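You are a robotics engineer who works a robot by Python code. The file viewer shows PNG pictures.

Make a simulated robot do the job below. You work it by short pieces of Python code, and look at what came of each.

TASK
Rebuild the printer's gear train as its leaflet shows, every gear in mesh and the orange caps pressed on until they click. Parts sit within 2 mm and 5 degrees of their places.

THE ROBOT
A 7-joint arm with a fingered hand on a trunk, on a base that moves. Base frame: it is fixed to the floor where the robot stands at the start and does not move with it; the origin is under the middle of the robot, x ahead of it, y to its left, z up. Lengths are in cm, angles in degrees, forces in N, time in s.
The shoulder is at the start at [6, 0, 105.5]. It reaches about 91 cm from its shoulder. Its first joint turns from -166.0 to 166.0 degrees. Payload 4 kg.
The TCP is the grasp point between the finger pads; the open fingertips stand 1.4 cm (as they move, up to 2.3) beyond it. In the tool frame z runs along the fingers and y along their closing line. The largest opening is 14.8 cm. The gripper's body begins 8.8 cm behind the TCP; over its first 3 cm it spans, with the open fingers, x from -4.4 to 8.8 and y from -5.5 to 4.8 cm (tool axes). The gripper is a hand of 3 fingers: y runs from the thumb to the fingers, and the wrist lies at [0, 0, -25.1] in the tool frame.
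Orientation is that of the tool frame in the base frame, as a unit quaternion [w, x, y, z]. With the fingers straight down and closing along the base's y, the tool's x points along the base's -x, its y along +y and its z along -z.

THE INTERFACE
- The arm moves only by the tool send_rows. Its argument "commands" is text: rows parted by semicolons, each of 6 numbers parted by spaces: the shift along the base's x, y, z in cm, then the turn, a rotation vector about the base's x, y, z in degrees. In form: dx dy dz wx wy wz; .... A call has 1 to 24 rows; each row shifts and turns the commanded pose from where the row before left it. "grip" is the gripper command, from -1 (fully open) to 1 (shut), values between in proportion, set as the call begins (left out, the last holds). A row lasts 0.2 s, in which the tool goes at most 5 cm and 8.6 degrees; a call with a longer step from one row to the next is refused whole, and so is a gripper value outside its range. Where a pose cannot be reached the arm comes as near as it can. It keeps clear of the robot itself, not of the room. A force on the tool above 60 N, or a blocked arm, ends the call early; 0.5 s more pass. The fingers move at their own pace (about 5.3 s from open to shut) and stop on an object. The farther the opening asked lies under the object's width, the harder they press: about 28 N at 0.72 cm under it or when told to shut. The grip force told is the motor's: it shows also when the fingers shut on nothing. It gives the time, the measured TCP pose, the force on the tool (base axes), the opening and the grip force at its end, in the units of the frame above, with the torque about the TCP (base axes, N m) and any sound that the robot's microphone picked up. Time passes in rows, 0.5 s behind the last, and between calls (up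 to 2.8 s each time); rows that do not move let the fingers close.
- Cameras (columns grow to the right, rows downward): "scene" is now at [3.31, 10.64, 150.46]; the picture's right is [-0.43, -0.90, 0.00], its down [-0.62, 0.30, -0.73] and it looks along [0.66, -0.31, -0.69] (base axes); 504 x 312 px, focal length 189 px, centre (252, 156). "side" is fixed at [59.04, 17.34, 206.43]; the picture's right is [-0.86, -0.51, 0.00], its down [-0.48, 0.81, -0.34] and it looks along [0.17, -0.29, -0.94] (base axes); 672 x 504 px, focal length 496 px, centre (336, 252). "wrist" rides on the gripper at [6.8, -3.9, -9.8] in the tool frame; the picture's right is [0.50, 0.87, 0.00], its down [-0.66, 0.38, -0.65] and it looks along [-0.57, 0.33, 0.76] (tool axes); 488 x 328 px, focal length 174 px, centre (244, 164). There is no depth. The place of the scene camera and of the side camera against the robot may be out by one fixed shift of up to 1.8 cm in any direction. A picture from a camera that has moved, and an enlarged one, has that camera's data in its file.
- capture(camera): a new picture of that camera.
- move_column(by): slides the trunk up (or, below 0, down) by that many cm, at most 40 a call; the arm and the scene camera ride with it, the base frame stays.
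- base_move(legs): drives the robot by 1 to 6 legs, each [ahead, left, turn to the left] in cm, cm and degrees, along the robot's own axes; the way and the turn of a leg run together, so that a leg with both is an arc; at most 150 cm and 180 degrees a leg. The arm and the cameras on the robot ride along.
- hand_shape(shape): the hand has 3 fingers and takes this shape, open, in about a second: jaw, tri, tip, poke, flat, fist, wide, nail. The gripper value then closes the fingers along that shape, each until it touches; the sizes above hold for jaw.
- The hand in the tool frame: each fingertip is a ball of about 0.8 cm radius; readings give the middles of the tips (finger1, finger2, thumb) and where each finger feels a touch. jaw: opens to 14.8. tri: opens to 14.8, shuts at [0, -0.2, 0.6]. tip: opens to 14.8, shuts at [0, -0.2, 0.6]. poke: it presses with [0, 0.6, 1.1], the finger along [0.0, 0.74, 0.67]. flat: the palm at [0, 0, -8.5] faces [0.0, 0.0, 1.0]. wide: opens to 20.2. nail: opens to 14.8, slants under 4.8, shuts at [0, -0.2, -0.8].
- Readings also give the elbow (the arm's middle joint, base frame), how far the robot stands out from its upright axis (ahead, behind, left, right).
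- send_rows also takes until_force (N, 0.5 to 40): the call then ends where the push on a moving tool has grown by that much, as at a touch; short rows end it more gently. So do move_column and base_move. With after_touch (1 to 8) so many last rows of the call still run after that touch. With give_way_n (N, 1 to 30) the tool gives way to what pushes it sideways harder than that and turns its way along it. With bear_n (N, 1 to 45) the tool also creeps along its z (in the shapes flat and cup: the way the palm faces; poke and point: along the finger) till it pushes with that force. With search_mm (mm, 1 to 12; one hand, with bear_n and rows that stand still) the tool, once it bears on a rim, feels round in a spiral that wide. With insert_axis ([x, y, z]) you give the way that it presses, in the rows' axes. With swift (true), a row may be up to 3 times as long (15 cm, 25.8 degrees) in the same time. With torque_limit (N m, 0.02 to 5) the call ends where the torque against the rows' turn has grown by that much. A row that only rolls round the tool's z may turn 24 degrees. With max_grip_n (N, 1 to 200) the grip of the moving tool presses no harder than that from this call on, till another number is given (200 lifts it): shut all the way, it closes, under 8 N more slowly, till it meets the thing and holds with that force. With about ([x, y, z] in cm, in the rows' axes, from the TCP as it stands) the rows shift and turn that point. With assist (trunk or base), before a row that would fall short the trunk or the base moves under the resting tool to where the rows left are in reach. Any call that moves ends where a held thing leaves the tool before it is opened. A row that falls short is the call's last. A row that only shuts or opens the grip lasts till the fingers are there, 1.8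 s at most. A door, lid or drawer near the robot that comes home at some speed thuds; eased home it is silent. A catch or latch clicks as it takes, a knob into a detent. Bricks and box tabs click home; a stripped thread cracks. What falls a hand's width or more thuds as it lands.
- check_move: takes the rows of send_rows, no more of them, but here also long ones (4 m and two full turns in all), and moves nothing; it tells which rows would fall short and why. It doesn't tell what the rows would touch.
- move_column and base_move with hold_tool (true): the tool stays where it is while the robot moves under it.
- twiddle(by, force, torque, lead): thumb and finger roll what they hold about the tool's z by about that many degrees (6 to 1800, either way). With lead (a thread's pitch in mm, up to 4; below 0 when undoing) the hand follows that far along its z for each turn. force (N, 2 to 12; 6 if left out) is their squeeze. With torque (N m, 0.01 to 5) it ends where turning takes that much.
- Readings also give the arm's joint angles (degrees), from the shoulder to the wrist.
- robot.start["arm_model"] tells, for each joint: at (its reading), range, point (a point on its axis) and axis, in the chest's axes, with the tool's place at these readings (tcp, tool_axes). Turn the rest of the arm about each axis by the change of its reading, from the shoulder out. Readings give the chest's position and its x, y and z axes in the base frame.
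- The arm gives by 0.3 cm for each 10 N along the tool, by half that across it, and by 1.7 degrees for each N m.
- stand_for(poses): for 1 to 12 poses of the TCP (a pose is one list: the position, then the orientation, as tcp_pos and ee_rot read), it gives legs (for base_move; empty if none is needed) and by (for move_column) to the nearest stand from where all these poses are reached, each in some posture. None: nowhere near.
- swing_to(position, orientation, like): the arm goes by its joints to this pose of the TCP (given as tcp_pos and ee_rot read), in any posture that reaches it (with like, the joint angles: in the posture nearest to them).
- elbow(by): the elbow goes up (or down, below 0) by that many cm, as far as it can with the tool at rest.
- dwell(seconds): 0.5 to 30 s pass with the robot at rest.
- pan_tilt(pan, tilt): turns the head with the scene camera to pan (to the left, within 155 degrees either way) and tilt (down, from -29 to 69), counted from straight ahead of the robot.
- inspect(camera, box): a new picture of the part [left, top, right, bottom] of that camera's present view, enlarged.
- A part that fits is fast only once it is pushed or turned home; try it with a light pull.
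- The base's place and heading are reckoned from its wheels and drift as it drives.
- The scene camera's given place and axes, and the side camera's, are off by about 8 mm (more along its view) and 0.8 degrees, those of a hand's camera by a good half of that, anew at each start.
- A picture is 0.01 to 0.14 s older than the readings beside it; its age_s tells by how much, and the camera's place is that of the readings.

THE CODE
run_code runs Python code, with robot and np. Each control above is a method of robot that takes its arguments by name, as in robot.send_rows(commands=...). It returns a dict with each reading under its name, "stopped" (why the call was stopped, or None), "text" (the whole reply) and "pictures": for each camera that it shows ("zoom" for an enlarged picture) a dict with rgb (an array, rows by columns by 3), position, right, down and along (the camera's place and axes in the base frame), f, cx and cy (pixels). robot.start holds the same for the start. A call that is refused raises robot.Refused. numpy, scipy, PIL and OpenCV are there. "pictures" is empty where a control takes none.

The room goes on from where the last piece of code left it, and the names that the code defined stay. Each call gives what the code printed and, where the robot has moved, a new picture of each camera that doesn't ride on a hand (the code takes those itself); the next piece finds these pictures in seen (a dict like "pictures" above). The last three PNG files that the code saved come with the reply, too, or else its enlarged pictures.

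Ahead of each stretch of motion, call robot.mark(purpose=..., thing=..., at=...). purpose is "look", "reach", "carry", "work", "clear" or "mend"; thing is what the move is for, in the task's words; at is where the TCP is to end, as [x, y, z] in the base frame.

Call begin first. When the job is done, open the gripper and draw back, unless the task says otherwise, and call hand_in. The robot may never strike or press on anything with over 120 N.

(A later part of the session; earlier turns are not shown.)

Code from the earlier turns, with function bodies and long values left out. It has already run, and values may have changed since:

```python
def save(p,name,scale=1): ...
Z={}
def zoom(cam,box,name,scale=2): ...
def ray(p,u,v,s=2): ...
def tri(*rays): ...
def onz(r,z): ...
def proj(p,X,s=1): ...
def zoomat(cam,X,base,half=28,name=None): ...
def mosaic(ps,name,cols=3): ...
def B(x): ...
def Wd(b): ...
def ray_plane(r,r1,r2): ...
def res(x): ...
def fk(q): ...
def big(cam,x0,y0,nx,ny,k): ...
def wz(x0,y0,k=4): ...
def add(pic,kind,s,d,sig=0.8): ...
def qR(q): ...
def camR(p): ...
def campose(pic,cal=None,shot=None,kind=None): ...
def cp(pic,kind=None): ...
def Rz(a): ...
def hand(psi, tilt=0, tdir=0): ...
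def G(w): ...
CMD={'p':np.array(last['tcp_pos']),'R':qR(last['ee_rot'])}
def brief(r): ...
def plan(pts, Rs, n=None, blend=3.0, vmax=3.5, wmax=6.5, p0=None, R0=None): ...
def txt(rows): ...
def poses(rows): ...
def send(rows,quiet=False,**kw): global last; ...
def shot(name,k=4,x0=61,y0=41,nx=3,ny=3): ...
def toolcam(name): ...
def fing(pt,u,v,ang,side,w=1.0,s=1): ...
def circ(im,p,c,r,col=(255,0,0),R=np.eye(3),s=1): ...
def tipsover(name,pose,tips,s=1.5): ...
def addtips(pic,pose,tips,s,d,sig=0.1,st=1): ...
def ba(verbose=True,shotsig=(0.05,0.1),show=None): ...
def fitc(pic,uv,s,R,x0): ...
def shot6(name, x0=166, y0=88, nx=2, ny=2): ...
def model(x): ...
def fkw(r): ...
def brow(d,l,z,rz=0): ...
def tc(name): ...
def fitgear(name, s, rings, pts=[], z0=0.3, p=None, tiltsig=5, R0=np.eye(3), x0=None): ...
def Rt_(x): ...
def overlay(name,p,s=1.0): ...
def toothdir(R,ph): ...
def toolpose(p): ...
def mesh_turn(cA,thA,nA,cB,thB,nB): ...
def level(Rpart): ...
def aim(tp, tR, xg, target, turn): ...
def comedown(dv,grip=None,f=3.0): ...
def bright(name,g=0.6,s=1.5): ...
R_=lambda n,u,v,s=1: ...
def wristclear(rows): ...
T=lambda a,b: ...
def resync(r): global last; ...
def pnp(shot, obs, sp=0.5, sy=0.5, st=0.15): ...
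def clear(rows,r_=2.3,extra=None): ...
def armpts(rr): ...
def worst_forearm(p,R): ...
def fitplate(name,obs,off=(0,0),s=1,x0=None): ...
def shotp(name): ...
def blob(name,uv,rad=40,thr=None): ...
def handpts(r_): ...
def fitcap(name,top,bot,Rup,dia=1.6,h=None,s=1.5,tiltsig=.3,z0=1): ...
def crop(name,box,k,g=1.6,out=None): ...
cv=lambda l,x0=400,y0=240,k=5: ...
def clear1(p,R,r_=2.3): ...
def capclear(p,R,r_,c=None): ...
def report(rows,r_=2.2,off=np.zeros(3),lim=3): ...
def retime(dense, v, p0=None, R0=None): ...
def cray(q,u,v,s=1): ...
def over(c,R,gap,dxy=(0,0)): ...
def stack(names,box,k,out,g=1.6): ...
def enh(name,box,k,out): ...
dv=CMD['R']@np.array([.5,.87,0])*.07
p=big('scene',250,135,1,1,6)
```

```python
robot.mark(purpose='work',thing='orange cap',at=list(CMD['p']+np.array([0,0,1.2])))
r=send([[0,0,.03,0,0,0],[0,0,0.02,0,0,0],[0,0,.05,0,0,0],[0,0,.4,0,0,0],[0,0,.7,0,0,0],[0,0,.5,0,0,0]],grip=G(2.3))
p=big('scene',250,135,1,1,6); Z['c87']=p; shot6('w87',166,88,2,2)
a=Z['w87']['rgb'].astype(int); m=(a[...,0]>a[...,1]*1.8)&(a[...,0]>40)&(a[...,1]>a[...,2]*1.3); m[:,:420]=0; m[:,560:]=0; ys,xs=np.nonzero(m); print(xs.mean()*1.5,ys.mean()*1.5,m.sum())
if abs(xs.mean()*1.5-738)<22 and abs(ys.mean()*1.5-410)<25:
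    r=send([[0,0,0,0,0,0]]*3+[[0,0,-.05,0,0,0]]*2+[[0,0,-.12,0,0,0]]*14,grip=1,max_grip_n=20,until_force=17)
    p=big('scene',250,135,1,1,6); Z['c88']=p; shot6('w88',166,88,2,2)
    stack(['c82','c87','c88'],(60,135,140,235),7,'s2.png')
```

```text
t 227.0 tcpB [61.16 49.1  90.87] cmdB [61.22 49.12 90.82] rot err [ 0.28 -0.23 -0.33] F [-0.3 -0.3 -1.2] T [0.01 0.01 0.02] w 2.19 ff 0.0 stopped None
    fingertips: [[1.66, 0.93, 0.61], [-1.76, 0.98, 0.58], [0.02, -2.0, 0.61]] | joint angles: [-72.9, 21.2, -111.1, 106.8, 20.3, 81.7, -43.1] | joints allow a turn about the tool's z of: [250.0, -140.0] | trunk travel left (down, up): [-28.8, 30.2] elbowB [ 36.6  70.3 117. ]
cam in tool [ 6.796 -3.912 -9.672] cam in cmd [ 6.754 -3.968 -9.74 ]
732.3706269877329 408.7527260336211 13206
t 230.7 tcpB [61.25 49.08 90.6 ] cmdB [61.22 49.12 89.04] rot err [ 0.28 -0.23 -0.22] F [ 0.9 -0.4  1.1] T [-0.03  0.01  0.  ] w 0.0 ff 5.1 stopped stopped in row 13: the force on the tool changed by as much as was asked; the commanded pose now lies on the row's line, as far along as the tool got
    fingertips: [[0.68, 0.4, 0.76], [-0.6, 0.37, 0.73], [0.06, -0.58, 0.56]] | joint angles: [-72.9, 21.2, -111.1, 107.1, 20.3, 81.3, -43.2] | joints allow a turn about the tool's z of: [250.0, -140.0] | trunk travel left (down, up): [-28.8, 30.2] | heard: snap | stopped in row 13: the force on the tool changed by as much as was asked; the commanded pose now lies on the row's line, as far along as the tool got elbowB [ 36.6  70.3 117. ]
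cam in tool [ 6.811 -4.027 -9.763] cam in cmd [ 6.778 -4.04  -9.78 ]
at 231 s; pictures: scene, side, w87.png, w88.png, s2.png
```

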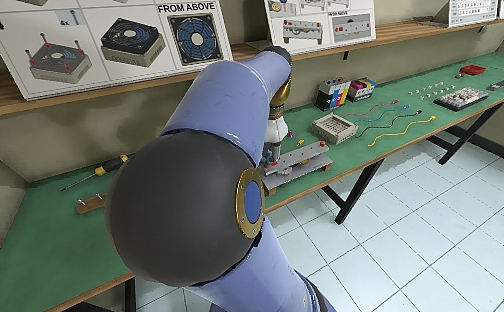

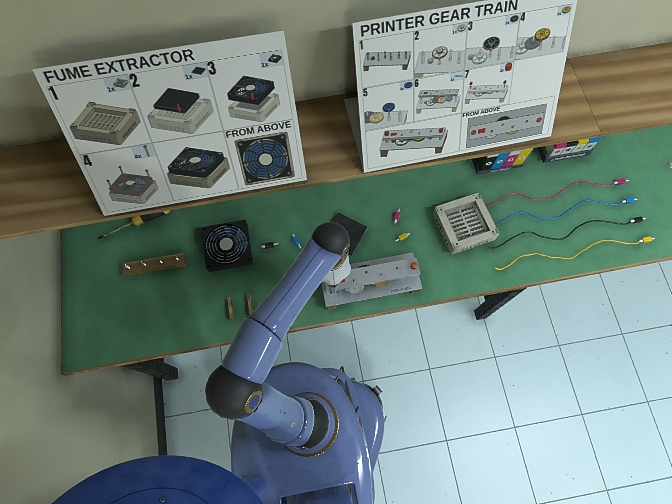

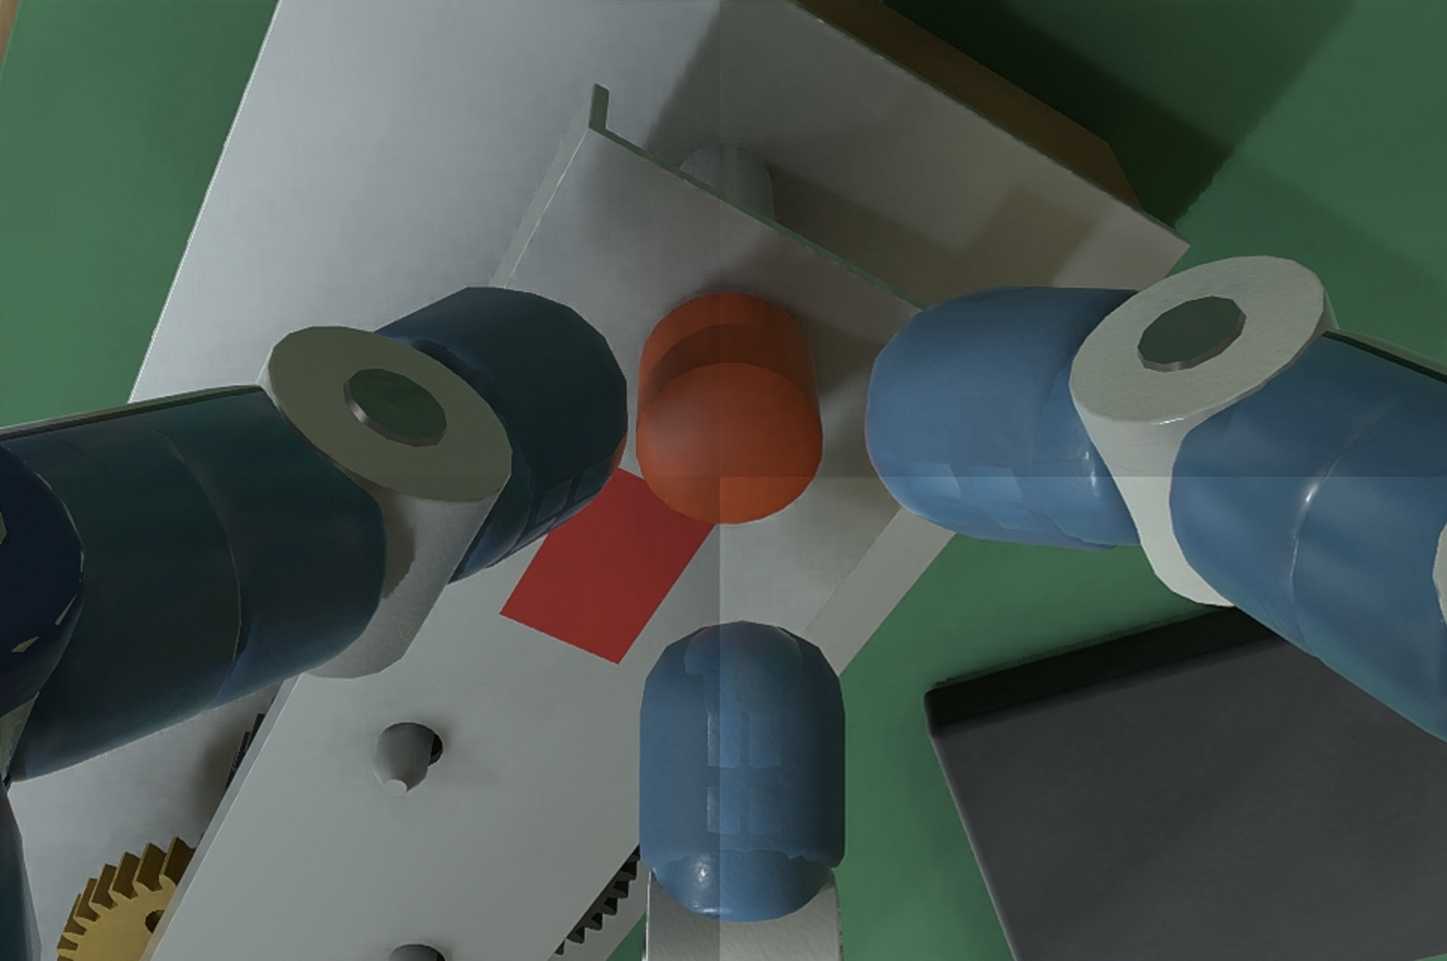

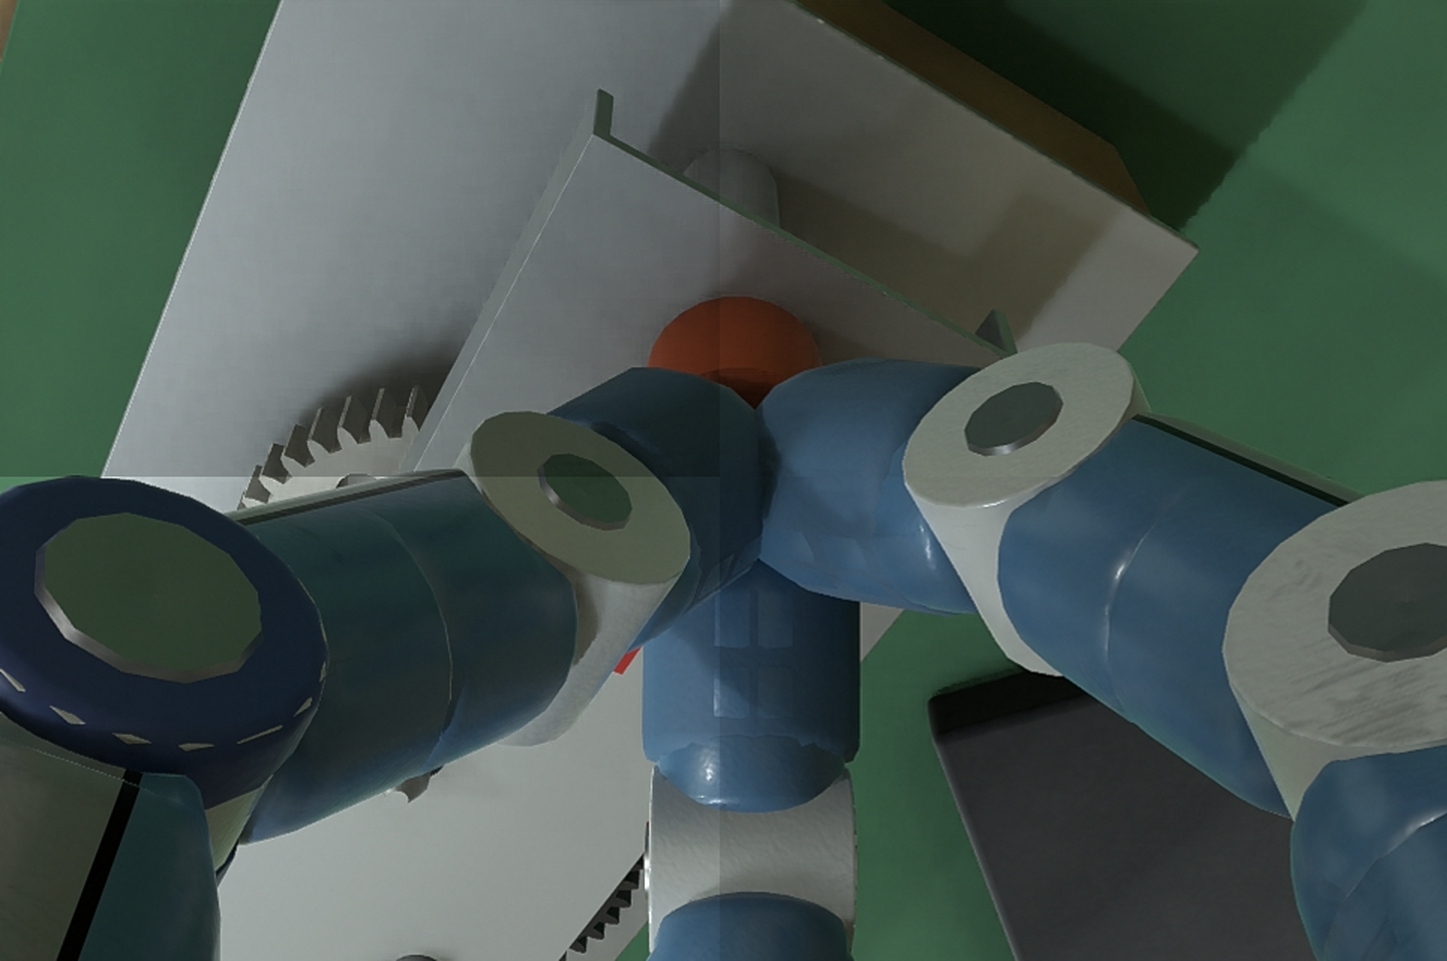

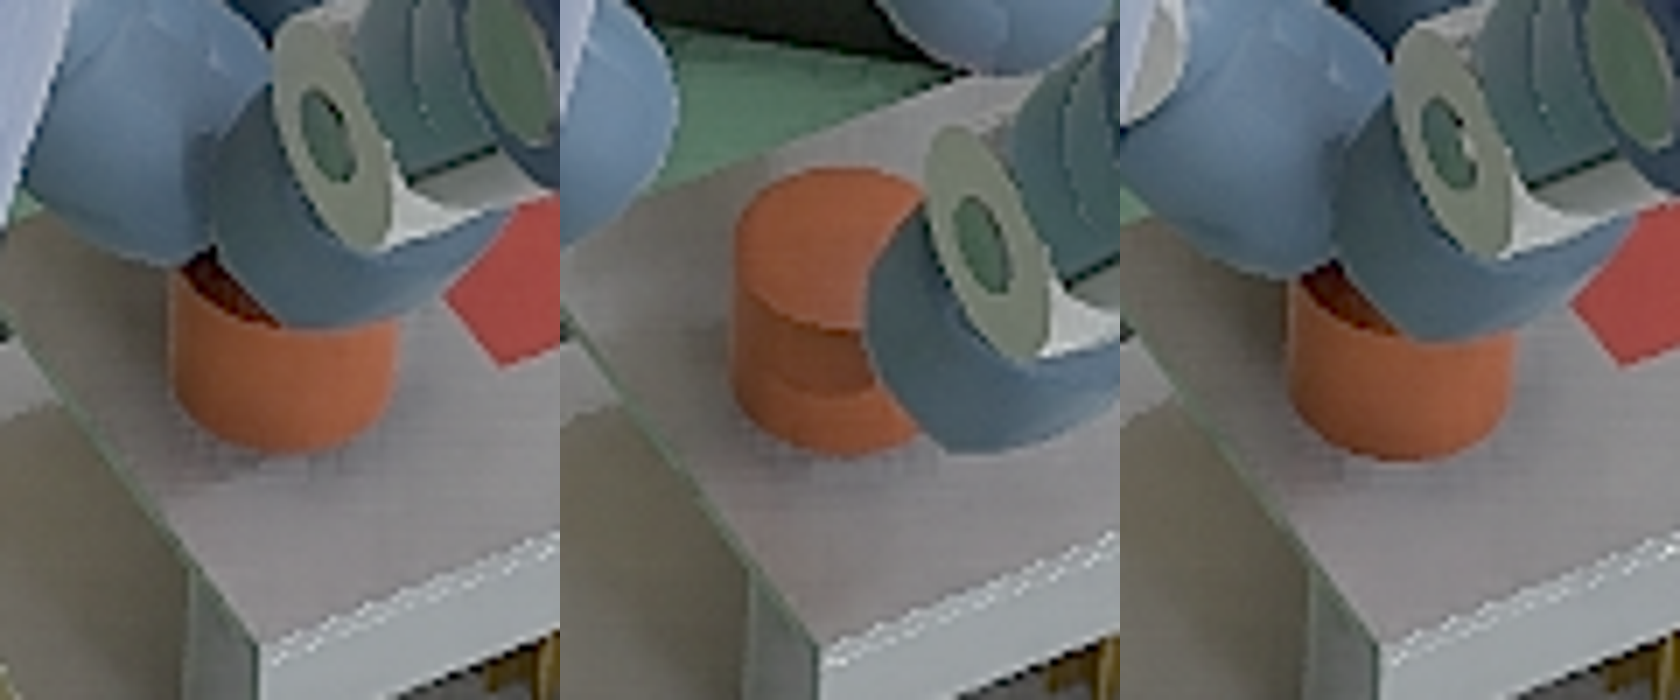

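```python
dv=CMD['R']@np.array([0,-.03,0])
robot.mark(purpose='work',thing='orange cap',at=list(CMD['p']+dv+np.array([0,0,-1.25])))
r=send([[0,0,.1,0,0,0],[dv[0]/2,dv[1]/2,.05,0,0,0],[dv[0]/2,dv[1]/2,0,0,0,0],[0]*6,[0,0,-.1,0,0,0],[0,0,-.4,0,0,0],[0,0,-.55,0,0,0],[0,0,-.33,0,0,0]],grip=G(2.6))
p=big('scene',250,135,1,1,6); Z['c89']=p; shot6('w89',166,88,2,2)
r=send([[0]*6]*4,grip=1,max_grip_n=7.5)
r=send([[0,0,.07,0,0,0]]*9,until_force=5)
p=big('scene',250,135,1,1,6); Z['c90']=p; shot6('w90',166,88,2,2)
stack(['c87','c89','c90'],(60,135,140,235),7,'s2.png')
```

```text
t 232.8 tcpB [61.12 49.11 89.3 ] cmdB [61.22 49.08 89.37] rot err [ 0.39 -0.27 -0.22] F [-0.   0.1  0.5] T [0.03 0.   0.01] w 2.63 ff 0.0 stopped None
    fingertips: [[1.88, 0.95, 0.61], [-1.82, 1.01, 0.61], [-0.06, -2.06, 0.64]] | joint angles: [-72.7, 21.3, -110.3, 109.3, 20.6, 79.1, -43.5] | joints allow a turn about the tool's z of: [250.0, -140.0] | trunk travel left (down, up): [-28.8, 30.2] elbowB [ 36.7  70.3 117.1]
cam in tool [ 6.813 -3.941 -9.803] cam in cmd [ 6.797 -4.061 -9.76 ]
t 234.5 tcpB [61.11 49.15 89.26] cmdB [61.22 49.08 89.37] rot err [ 0.39 -0.27 -0.22] F [ 0.6  0.2 -0.4] T [-0.    0.04  0.  ] w 1.12 ff 5.3 stopped None
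    mean force: [0.3, 0.56, 0.46] | fingertips: [[1.18, 0.7, 0.61], [-1.28, 0.74, 0.61], [0.03, -1.25, 0.54]] | touch: [[0.7, 0.38, 0.61], [-0.69, 0.45, 0.6], [-0.09, -0.8, 0.6]] | joint angles: [-72.7, 21.3, -110.3, 109.4, 20.7, 79.0, -43.5] | joints allow a turn about the tool's z of: [250.0, -140.0] | trunk travel left (down, up): [-28.8, 30.2] elbowB [ 36.9  70.4 117.1]
t 236.1 tcpB [61.13 49.15 89.3 ] cmdB [61.22 49.08 90.  ] rot err [ 0.39 -0.27 -0.33] F [-0.6  1.1 -0.6] T [-0.01  0.01  0.01] w 1.2 ff 8.0 stopped stopped in row 5: the force on the tool changed by as much as was asked; the commanded pose now lies on the row's line, as far along as the tool got
    fingertips: [[1.1, 0.6, 0.57], [-1.19, 0.69, 0.56], [0.03, -1.25, 0.54]] | touch: [[0.7, 0.34, 0.54], [-0.74, 0.4, 0.58], [-0.03, -0.79, 0.65]] | joint angles: [-72.7, 21.3, -110.3, 109.4, 20.7, 79.1, -43.5] | joints allow a turn about the tool's z of: [250.0, -140.0] | trunk travel left (down, up): [-28.8, 30.2] | stopped in row 5: the force on the tool changed by as much as was asked; the commanded pose now lies on the row's line, as far along as the tool got elbowB [ 36.9  70.4 117.1]
cam in tool [ 6.813 -3.947 -9.803] cam in cmd [ 6.769 -3.955 -9.83 ]
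at 236 s; pictures: scene, side, w89.png, w90.png, s2.png
```

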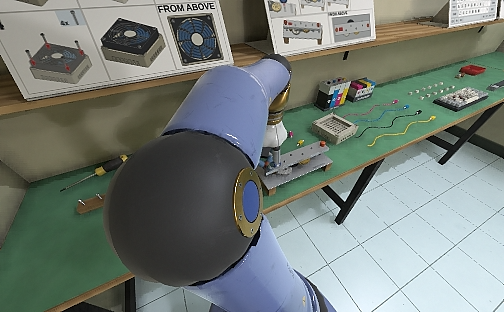

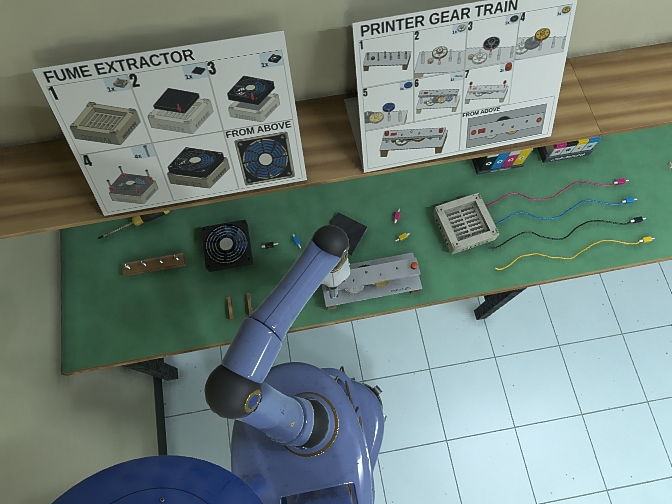

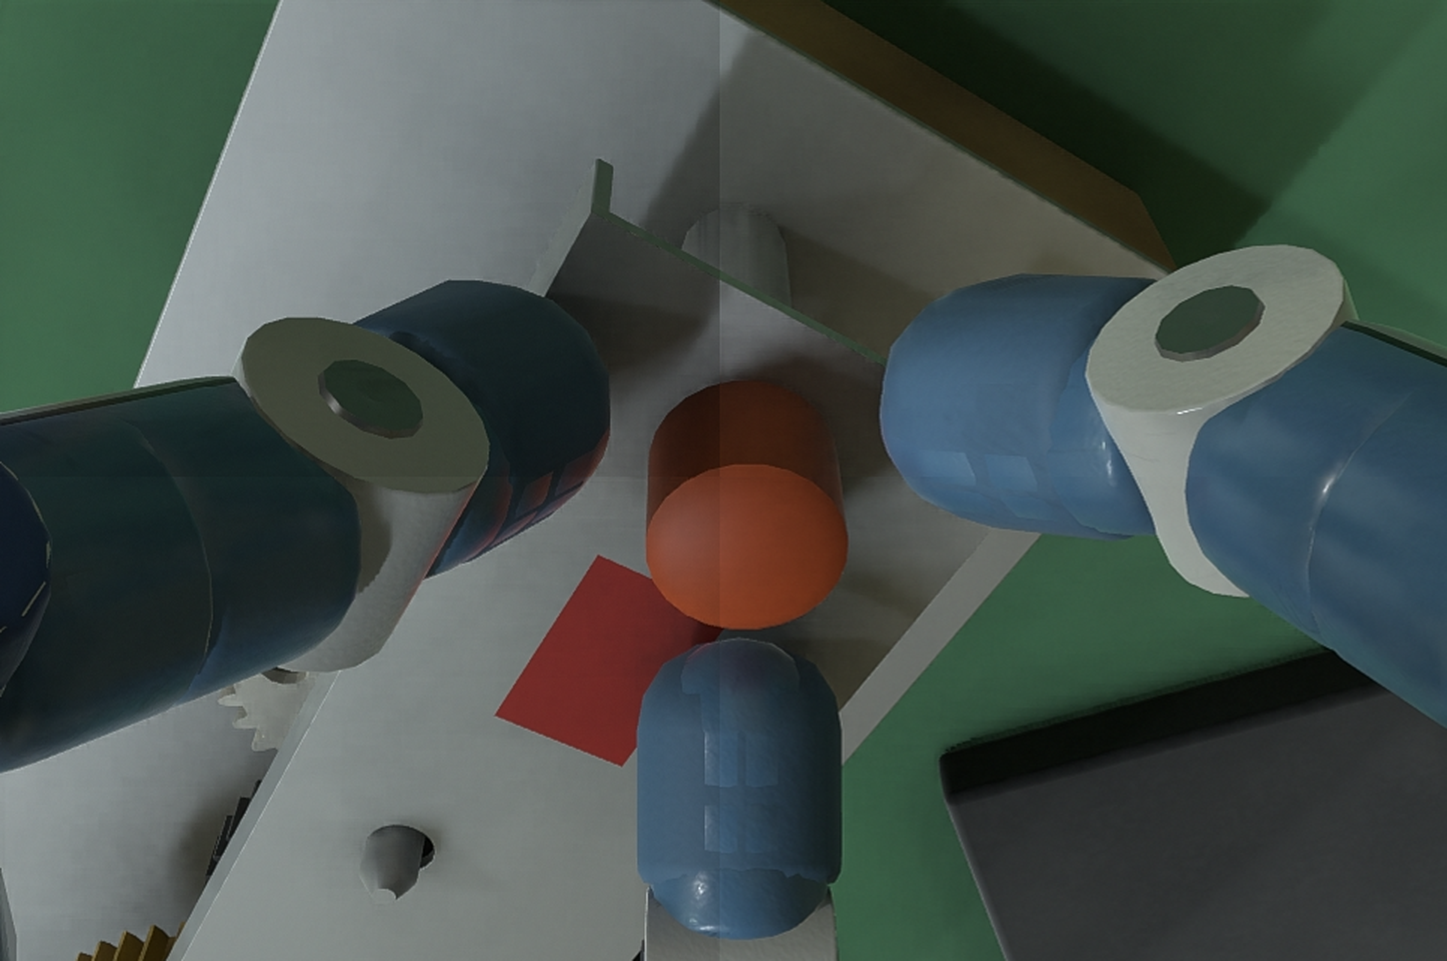

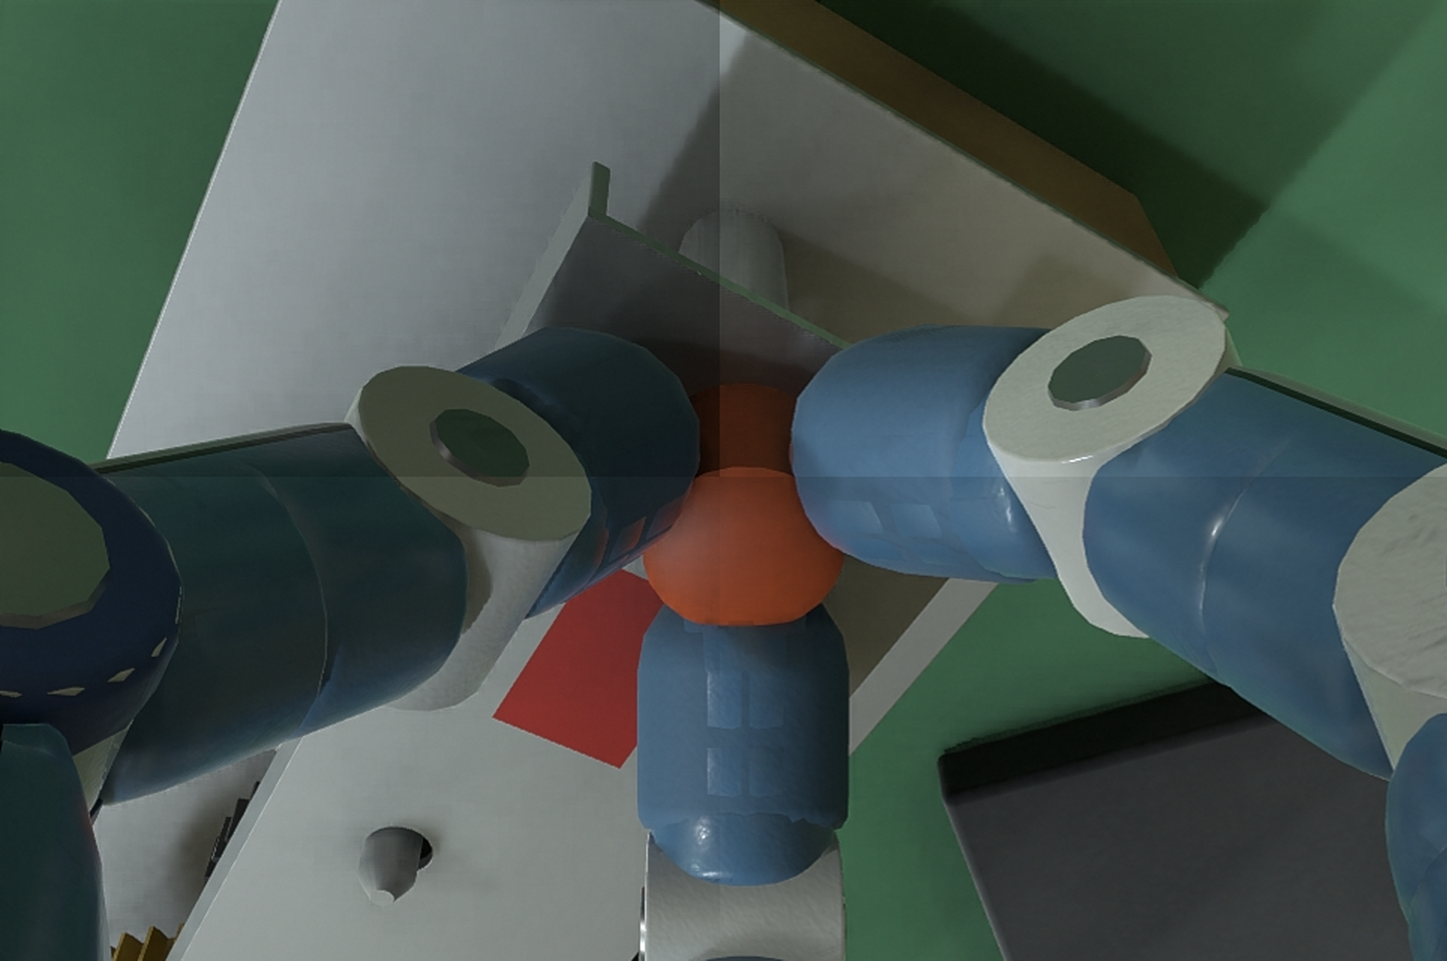

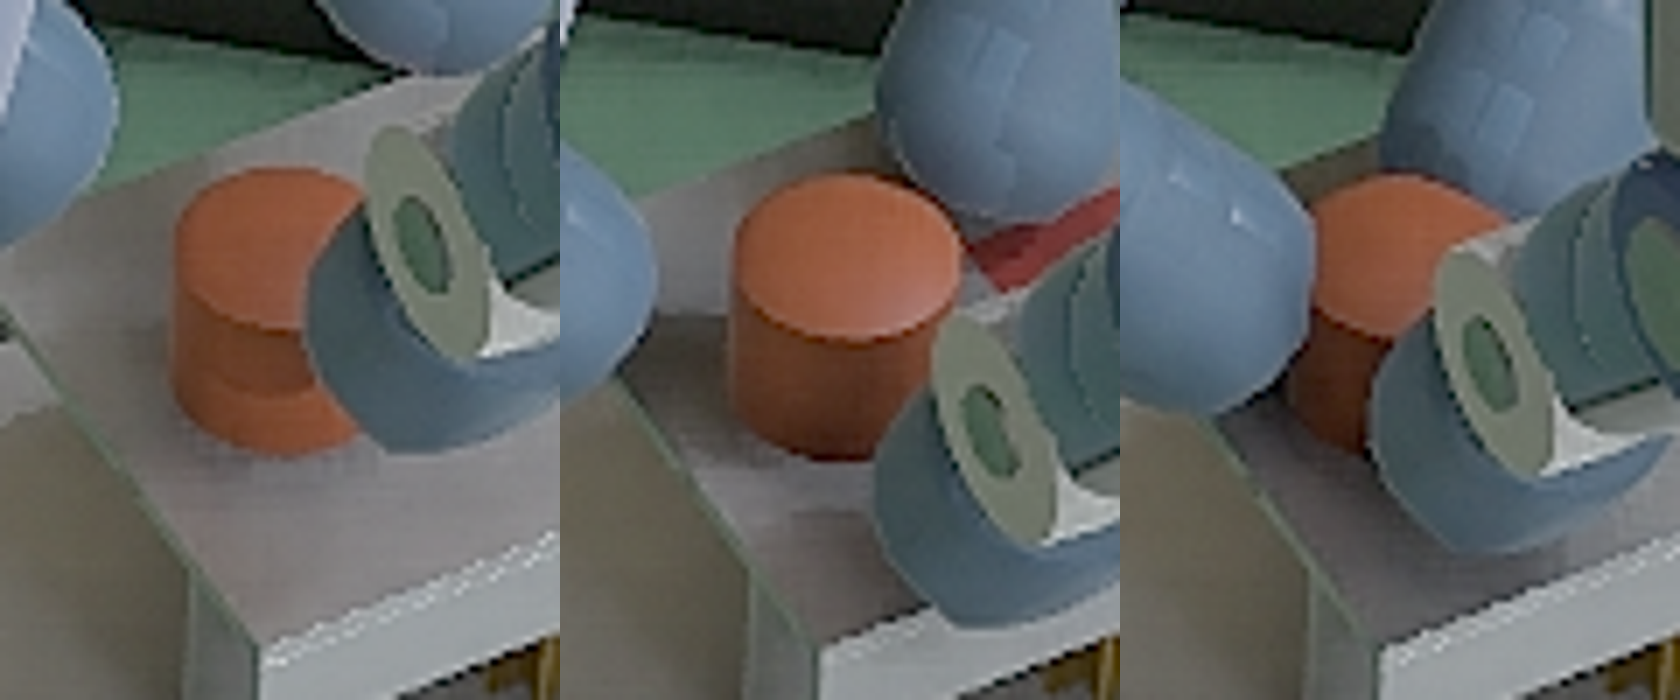

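```python
tgt=Wd([61.25,27.95,90.85])
robot.mark(purpose='reach',thing='orange cap',at=list(tgt+np.array([0,0,-1.55])))
p0=CMD['p'].copy()
rows=np.vstack([[[0]*6,[0]*6],plan([p0+Wd([0,-0.2,2.7]),Wd([61.2,38,92.7]),tgt+Wd([0,1.2,1.2]),tgt],[None,None,hand(120),hand(120)],n=14,blend=2,p0=p0,vmax=2.5)])
r=send(rows,grip=G(2.6))
shot6('w91',166,88,2,2); crop('w91',(400,160,640,400),5,g=2)
p=big('scene',290,125,1,1,6); Z['c91']=p
```

```text
t 240.4 tcpB [61.16 27.96 90.75] cmdB [61.25 27.95 90.85] rot err [ 0.19  0.17 -0.22] F [ 0.3  0.1 -0.4] T [ 0.01  0.01 -0.01] w 2.53 ff 0.0 stopped None
    fingertips: [[1.8, 1.05, 0.57], [-1.7, 0.97, 0.63], [-0.09, -2.11, 0.62]] | joint angles: [0.3, 29.0, -68.4, 81.1, 26.7, 87.8, -67.6] | joints allow a turn about the tool's z of: [260.0, -120.0] | trunk travel left (down, up): [-28.8, 30.2] elbowB [ 47.6  57.2 113.9]
cam in tool [ 6.806 -4.033 -9.855] cam in cmd [ 6.798 -4.064 -9.79 ]
at 240 s; pictures: scene, side, w91.png, w91_c.png
```

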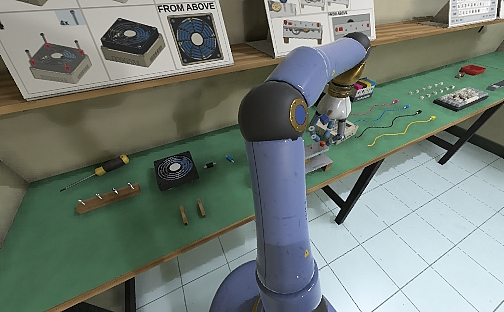

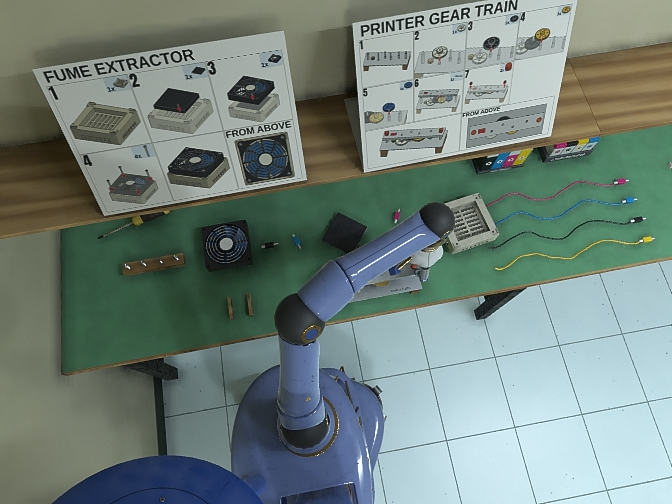

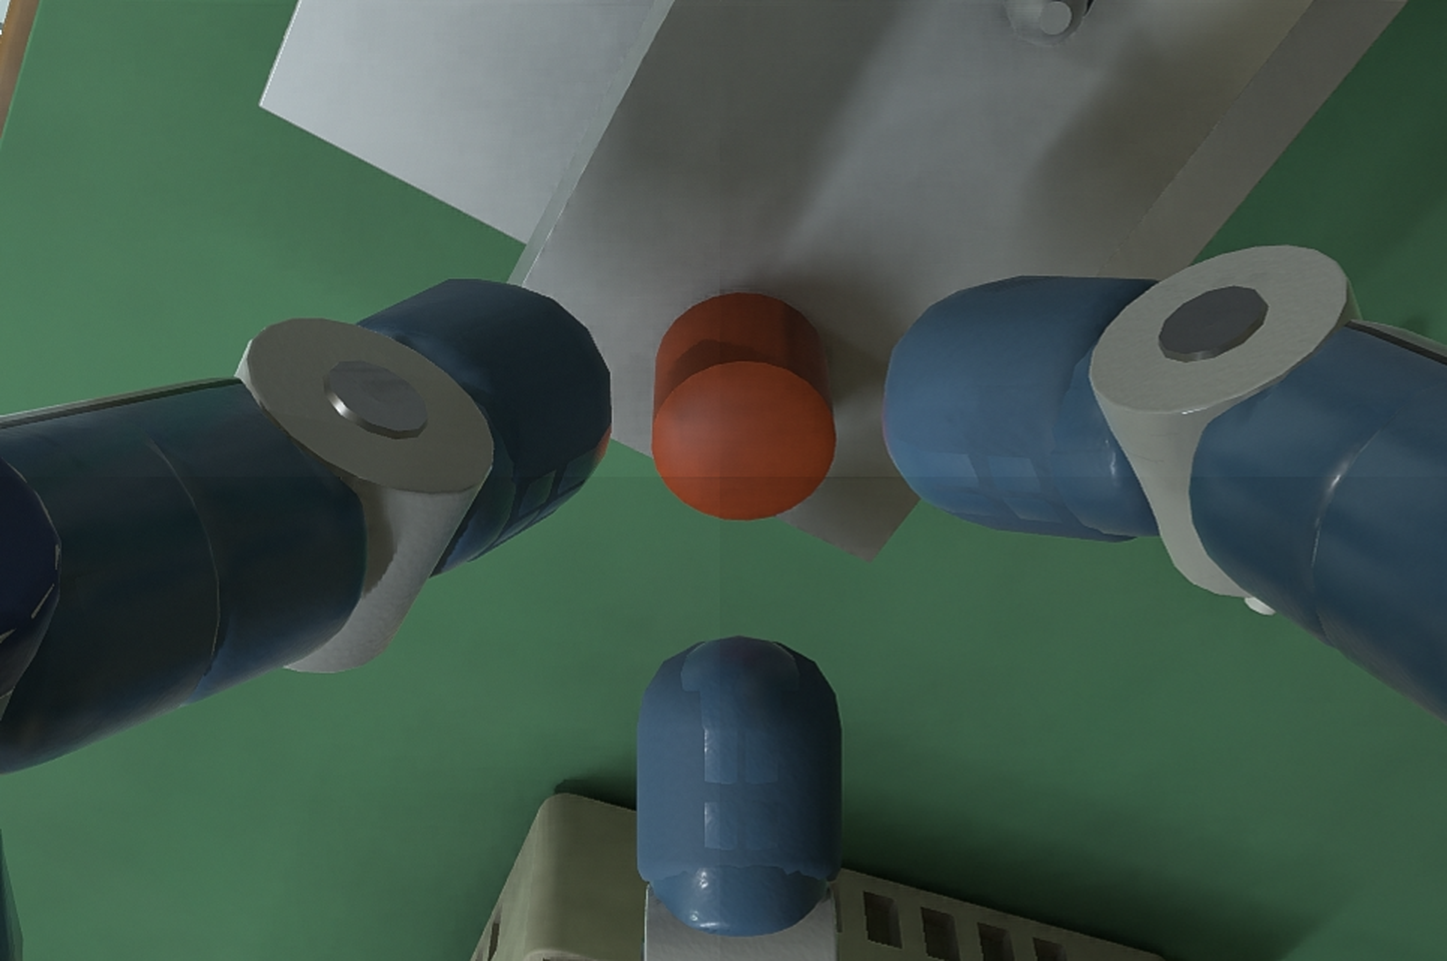

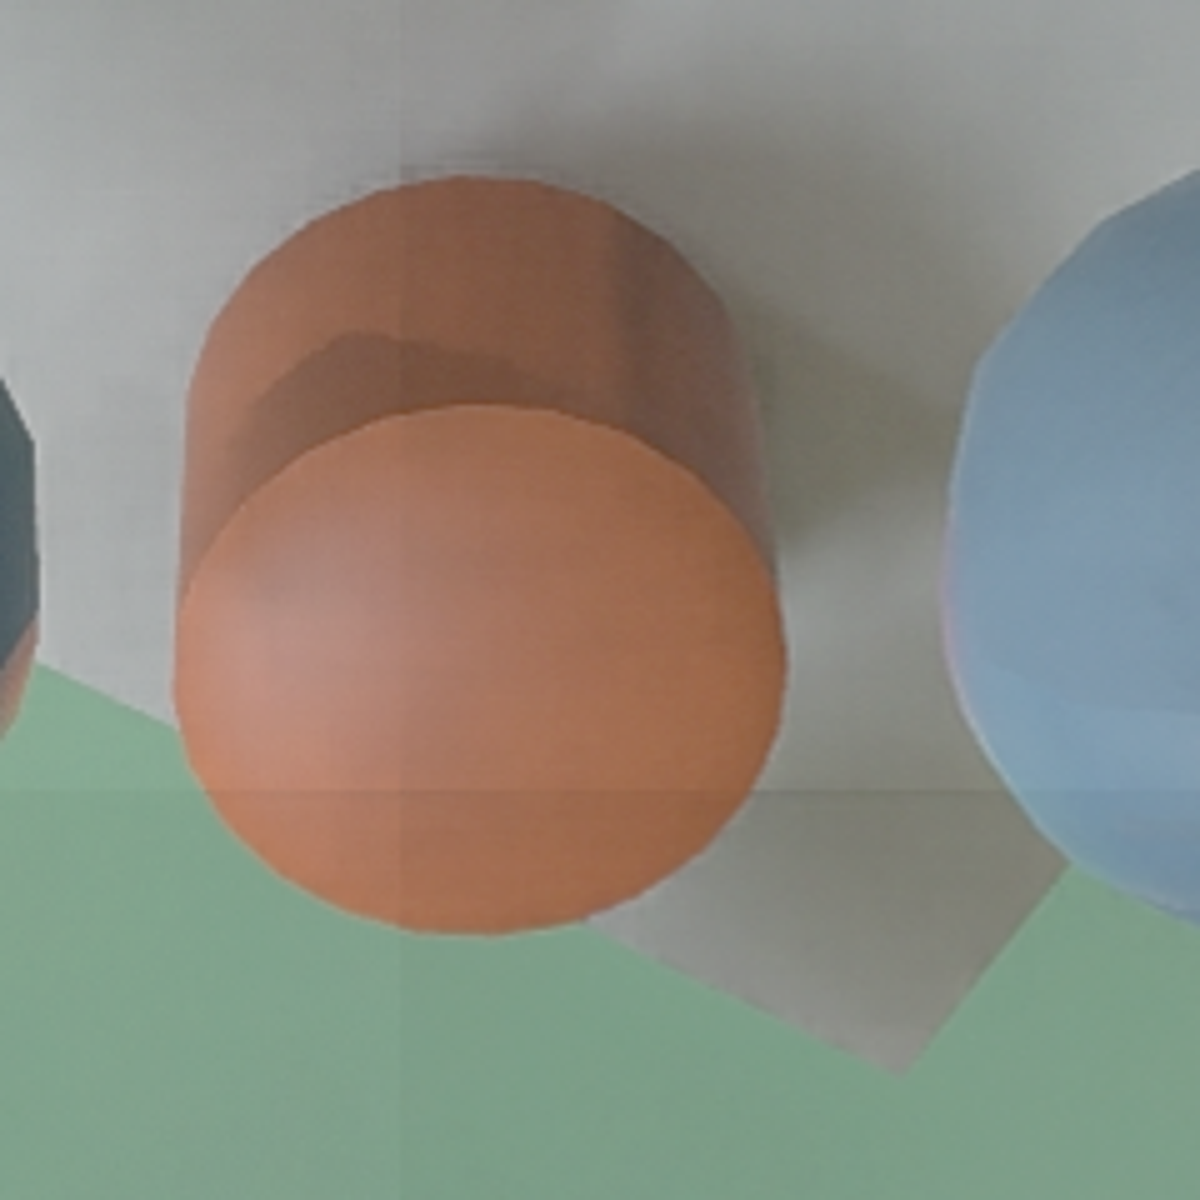

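```python
dv=CMD['R']@np.array([-.05,.07,0])
robot.mark(purpose='work',thing='orange cap',at=list(CMD['p']+dv+np.array([0,0,-1.55])))
r=send([[dv[0],dv[1],-.45,0,0,0],[0,0,-.72,0,0,0],[0,0,-.42,0,0,0]])
r=send([[0]*6]*4,grip=1,max_grip_n=7.5)
r=send([[0,0,.07,0,0,0]]*9,until_force=5)
p=big('scene',290,125,1,1,6); Z['c92']=p; shot6('w92',166,88,2,2)
stack(['c77','c91','c92'],(160,75,235,150),8,'s2.png')
```

```text
t 241.5 tcpB [61.25 27.86 89.37] cmdB [61.32 27.9  89.26] rot err [ 0.19  0.17 -0.22] F [ 0.8 -0.5 -0.5] T [0.02 0.02 0.04] w 2.53 ff 0.1 stopped None
    fingertips: [[1.8, 1.05, 0.57], [-1.7, 0.97, 0.63], [-0.09, -2.11, 0.62]] | joint angles: [0.0, 29.3, -67.8, 83.6, 27.0, 85.2, -67.9] | joints allow a turn about the tool's z of: [260.0, -120.0] | trunk travel left (down, up): [-28.8, 30.2] elbowB [ 48.1  57.3 114.1]
t 243.6 tcpB [61.2  27.88 89.33] cmdB [61.32 27.9  89.26] rot err [ 0.19  0.17 -0.22] F [-2.1  0.7 -0.8] T [ 0.03  0.02 -0.03] w 0.89 ff 7.4 stopped None
    mean force: [-0.1, 1.08, 0.23] | fingertips: [[1.26, 0.73, 0.62], [-1.22, 0.69, 0.52], [-0.03, -1.26, 0.74]] | touch: [[0.77, 0.4, 0.56], [-0.7, 0.5, 0.54], [-0.16, -0.82, 0.59]] | joint angles: [-0.1, 29.3, -67.9, 83.7, 26.9, 85.1, -67.9] | joints allow a turn about the tool's z of: [260.0, -120.0] | trunk travel left (down, up): [-28.8, 30.2] elbowB [ 47.7  57.6 113.9]
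t 245.4 tcpB [61.23 27.87 89.36] cmdB [61.32 27.9  89.89] rot err [ 0.19  0.17 -0.22] F [-2.6  2.5  0.1] T [0.02 0.04 0.01] w 0.99 ff 7.7 stopped stopped in row 6: the force on the tool changed by as much as was asked; the commanded pose now lies on the row's line, as far along as the tool got
    fingertips: [[1.2, 0.63, 0.6], [-1.17, 0.64, 0.43], [-0.04, -1.26, 0.61]] | touch: [[0.73, 0.45, 0.64], [-0.62, 0.45, 0.6], [-0.05, -0.87, 0.61]] | joint angles: [0.0, 29.3, -67.7, 83.6, 26.9, 85.2, -67.9] | joints allow a turn about the tool's z of: [260.0, -120.0] | trunk travel left (down, up): [-28.8, 30.2] | stopped in row 6: the force on the tool changed by as much as was asked; the commanded pose now lies on the row's line, as far along as the tool got elbowB [ 47.7  57.5 113.9]
cam in tool [ 6.867 -3.951 -9.696] cam in cmd [ 6.85  -3.896 -9.73 ]
at 245 s; pictures: scene, side, w92.png, s2.png
```

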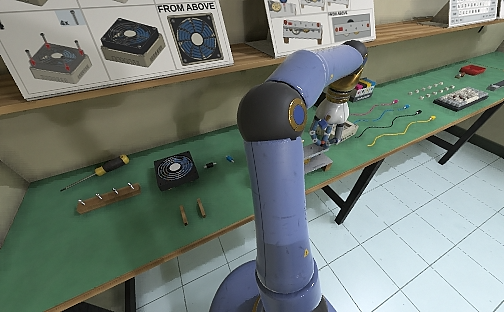

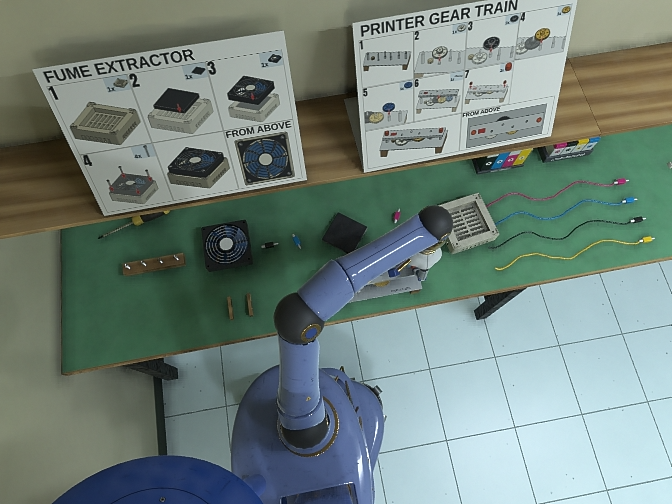

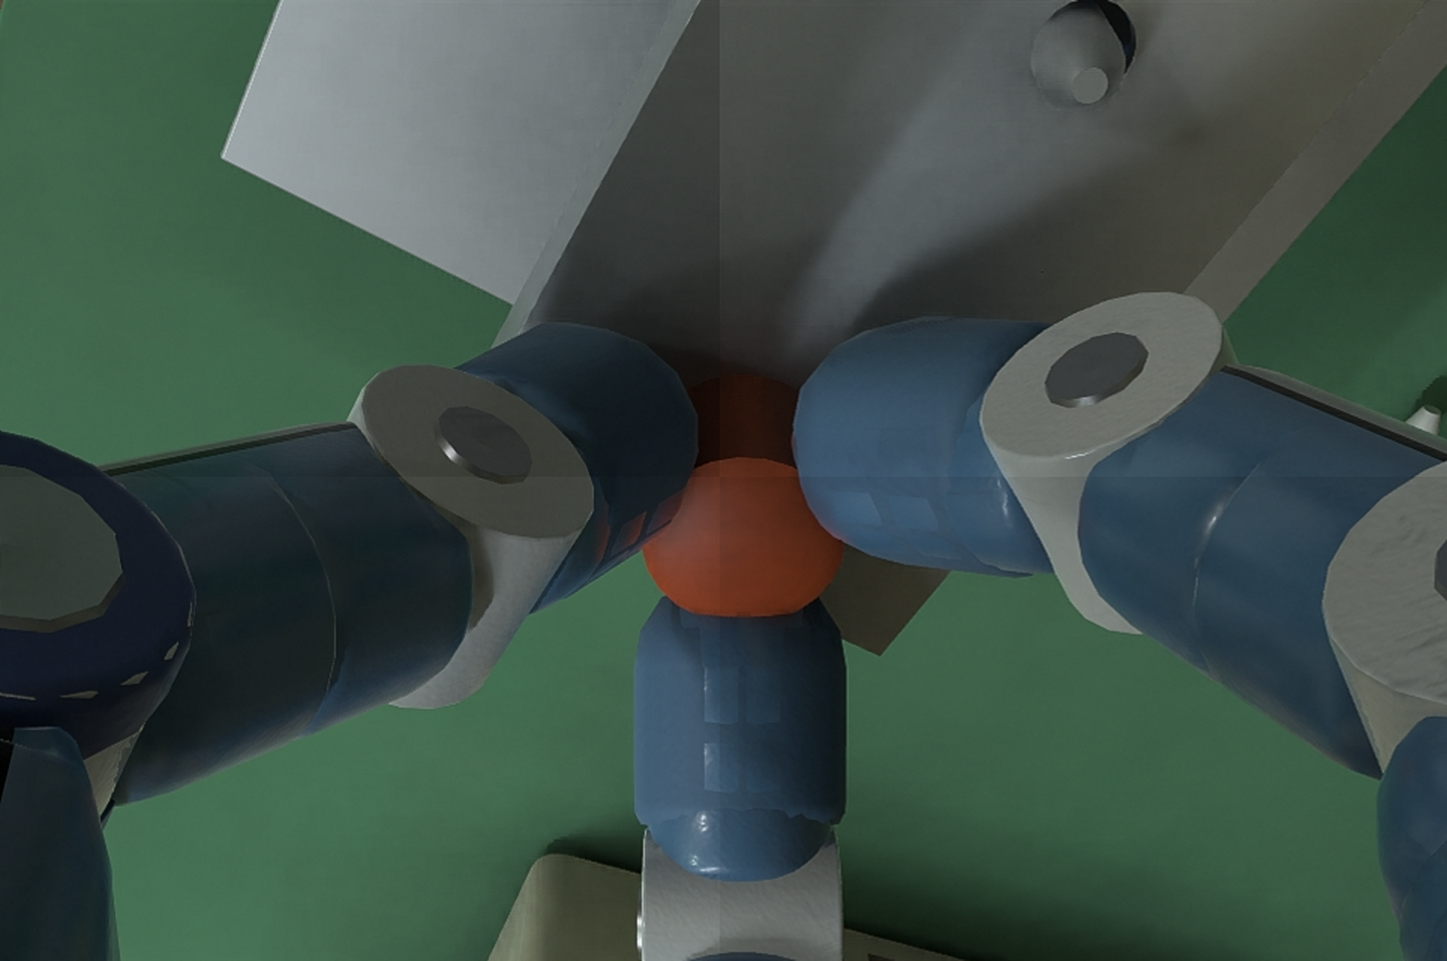

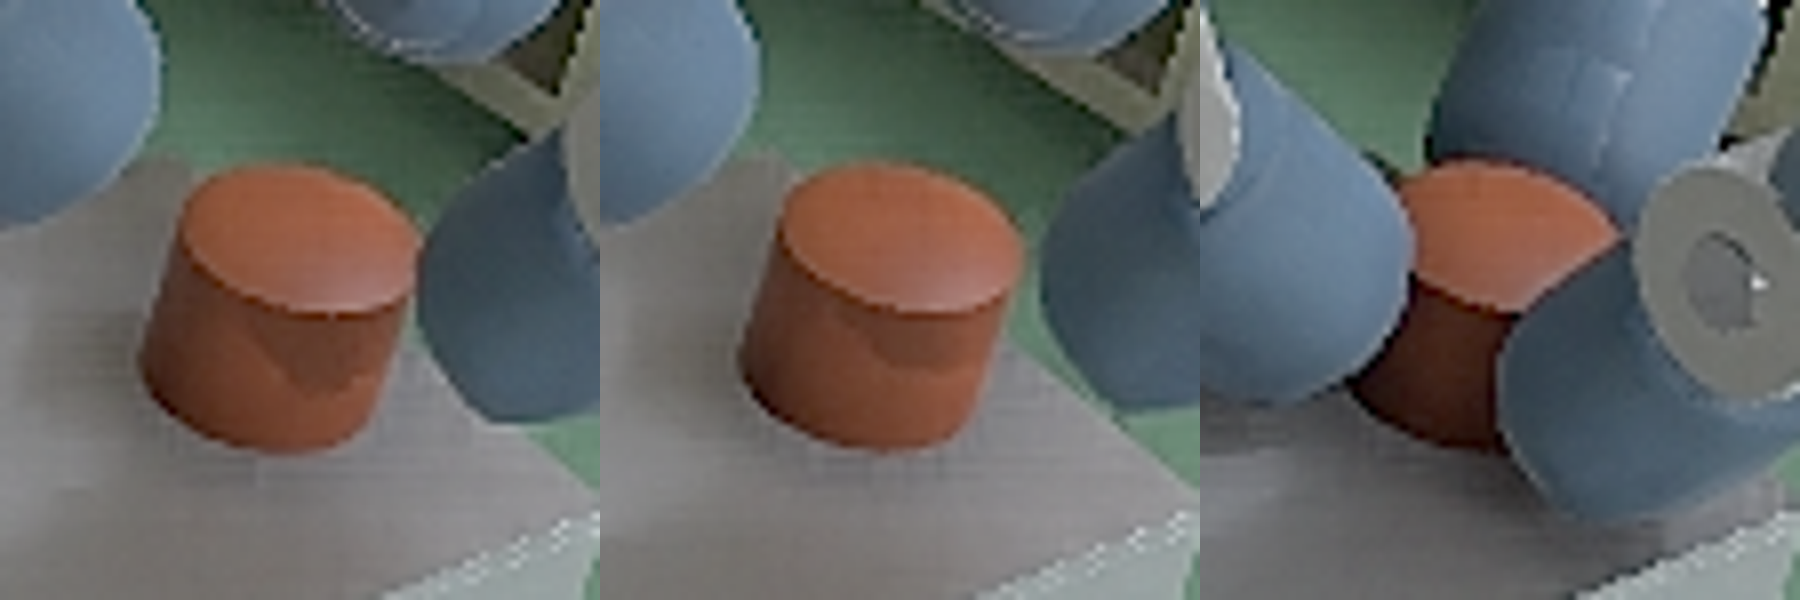

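```python
tgt=Wd([47,21,100])
robot.mark(purpose='clear',thing='orange cap',at=list(tgt))
p0=CMD['p'].copy()
rows=np.vstack([[[0]*6,[0]*6],plan([p0+Wd([-.2,0,5]),tgt],[None,hand(120)],n=14,blend=3,p0=p0,vmax=2.5)])
print(robot.check_move(commands=txt(rows))['text'])
r=send(rows,grip=-1,max_grip_n=200)
p=big('scene',250,135,1,1,6); Z['c93']=p; save(p,'c93.png',2.5)
zoom('side',[315,240,427,324],'s93',2)
zoom('side',[345,0,585,180],'l93',2)
```

```text
every row is in reach
fingertips at the last pose, as now bent (base frame): [[48.3, -20.8, 99.5], [46.6, -22.4, 99.6], [46.1, -20.1, 99.5]]
t 251.1 tcpB [47.02 21.17 99.96] cmdB [ 47.  21. 100.] rot err [ 0.19  0.17 -0.22] F [-0.4  0.6  0.3] T [-0.04  0.02  0.01] w 14.7 ff 0.1 stopped None
    fingertips: [[7.12, 4.16, 0.47], [-7.07, 4.03, 0.49], [0.01, -8.19, 0.63]] | joint angles: [23.2, 24.7, -67.6, 67.3, 23.2, 101.9, -84.3] | joints allow a turn about the tool's z of: [270.0, -100.0] | trunk travel left (down, up): [-28.8, 30.2] elbowB [ 42.6  51.7 115.2]
at 251 s; pictures: scene, side, c93.png, s93.png, l93.png
```

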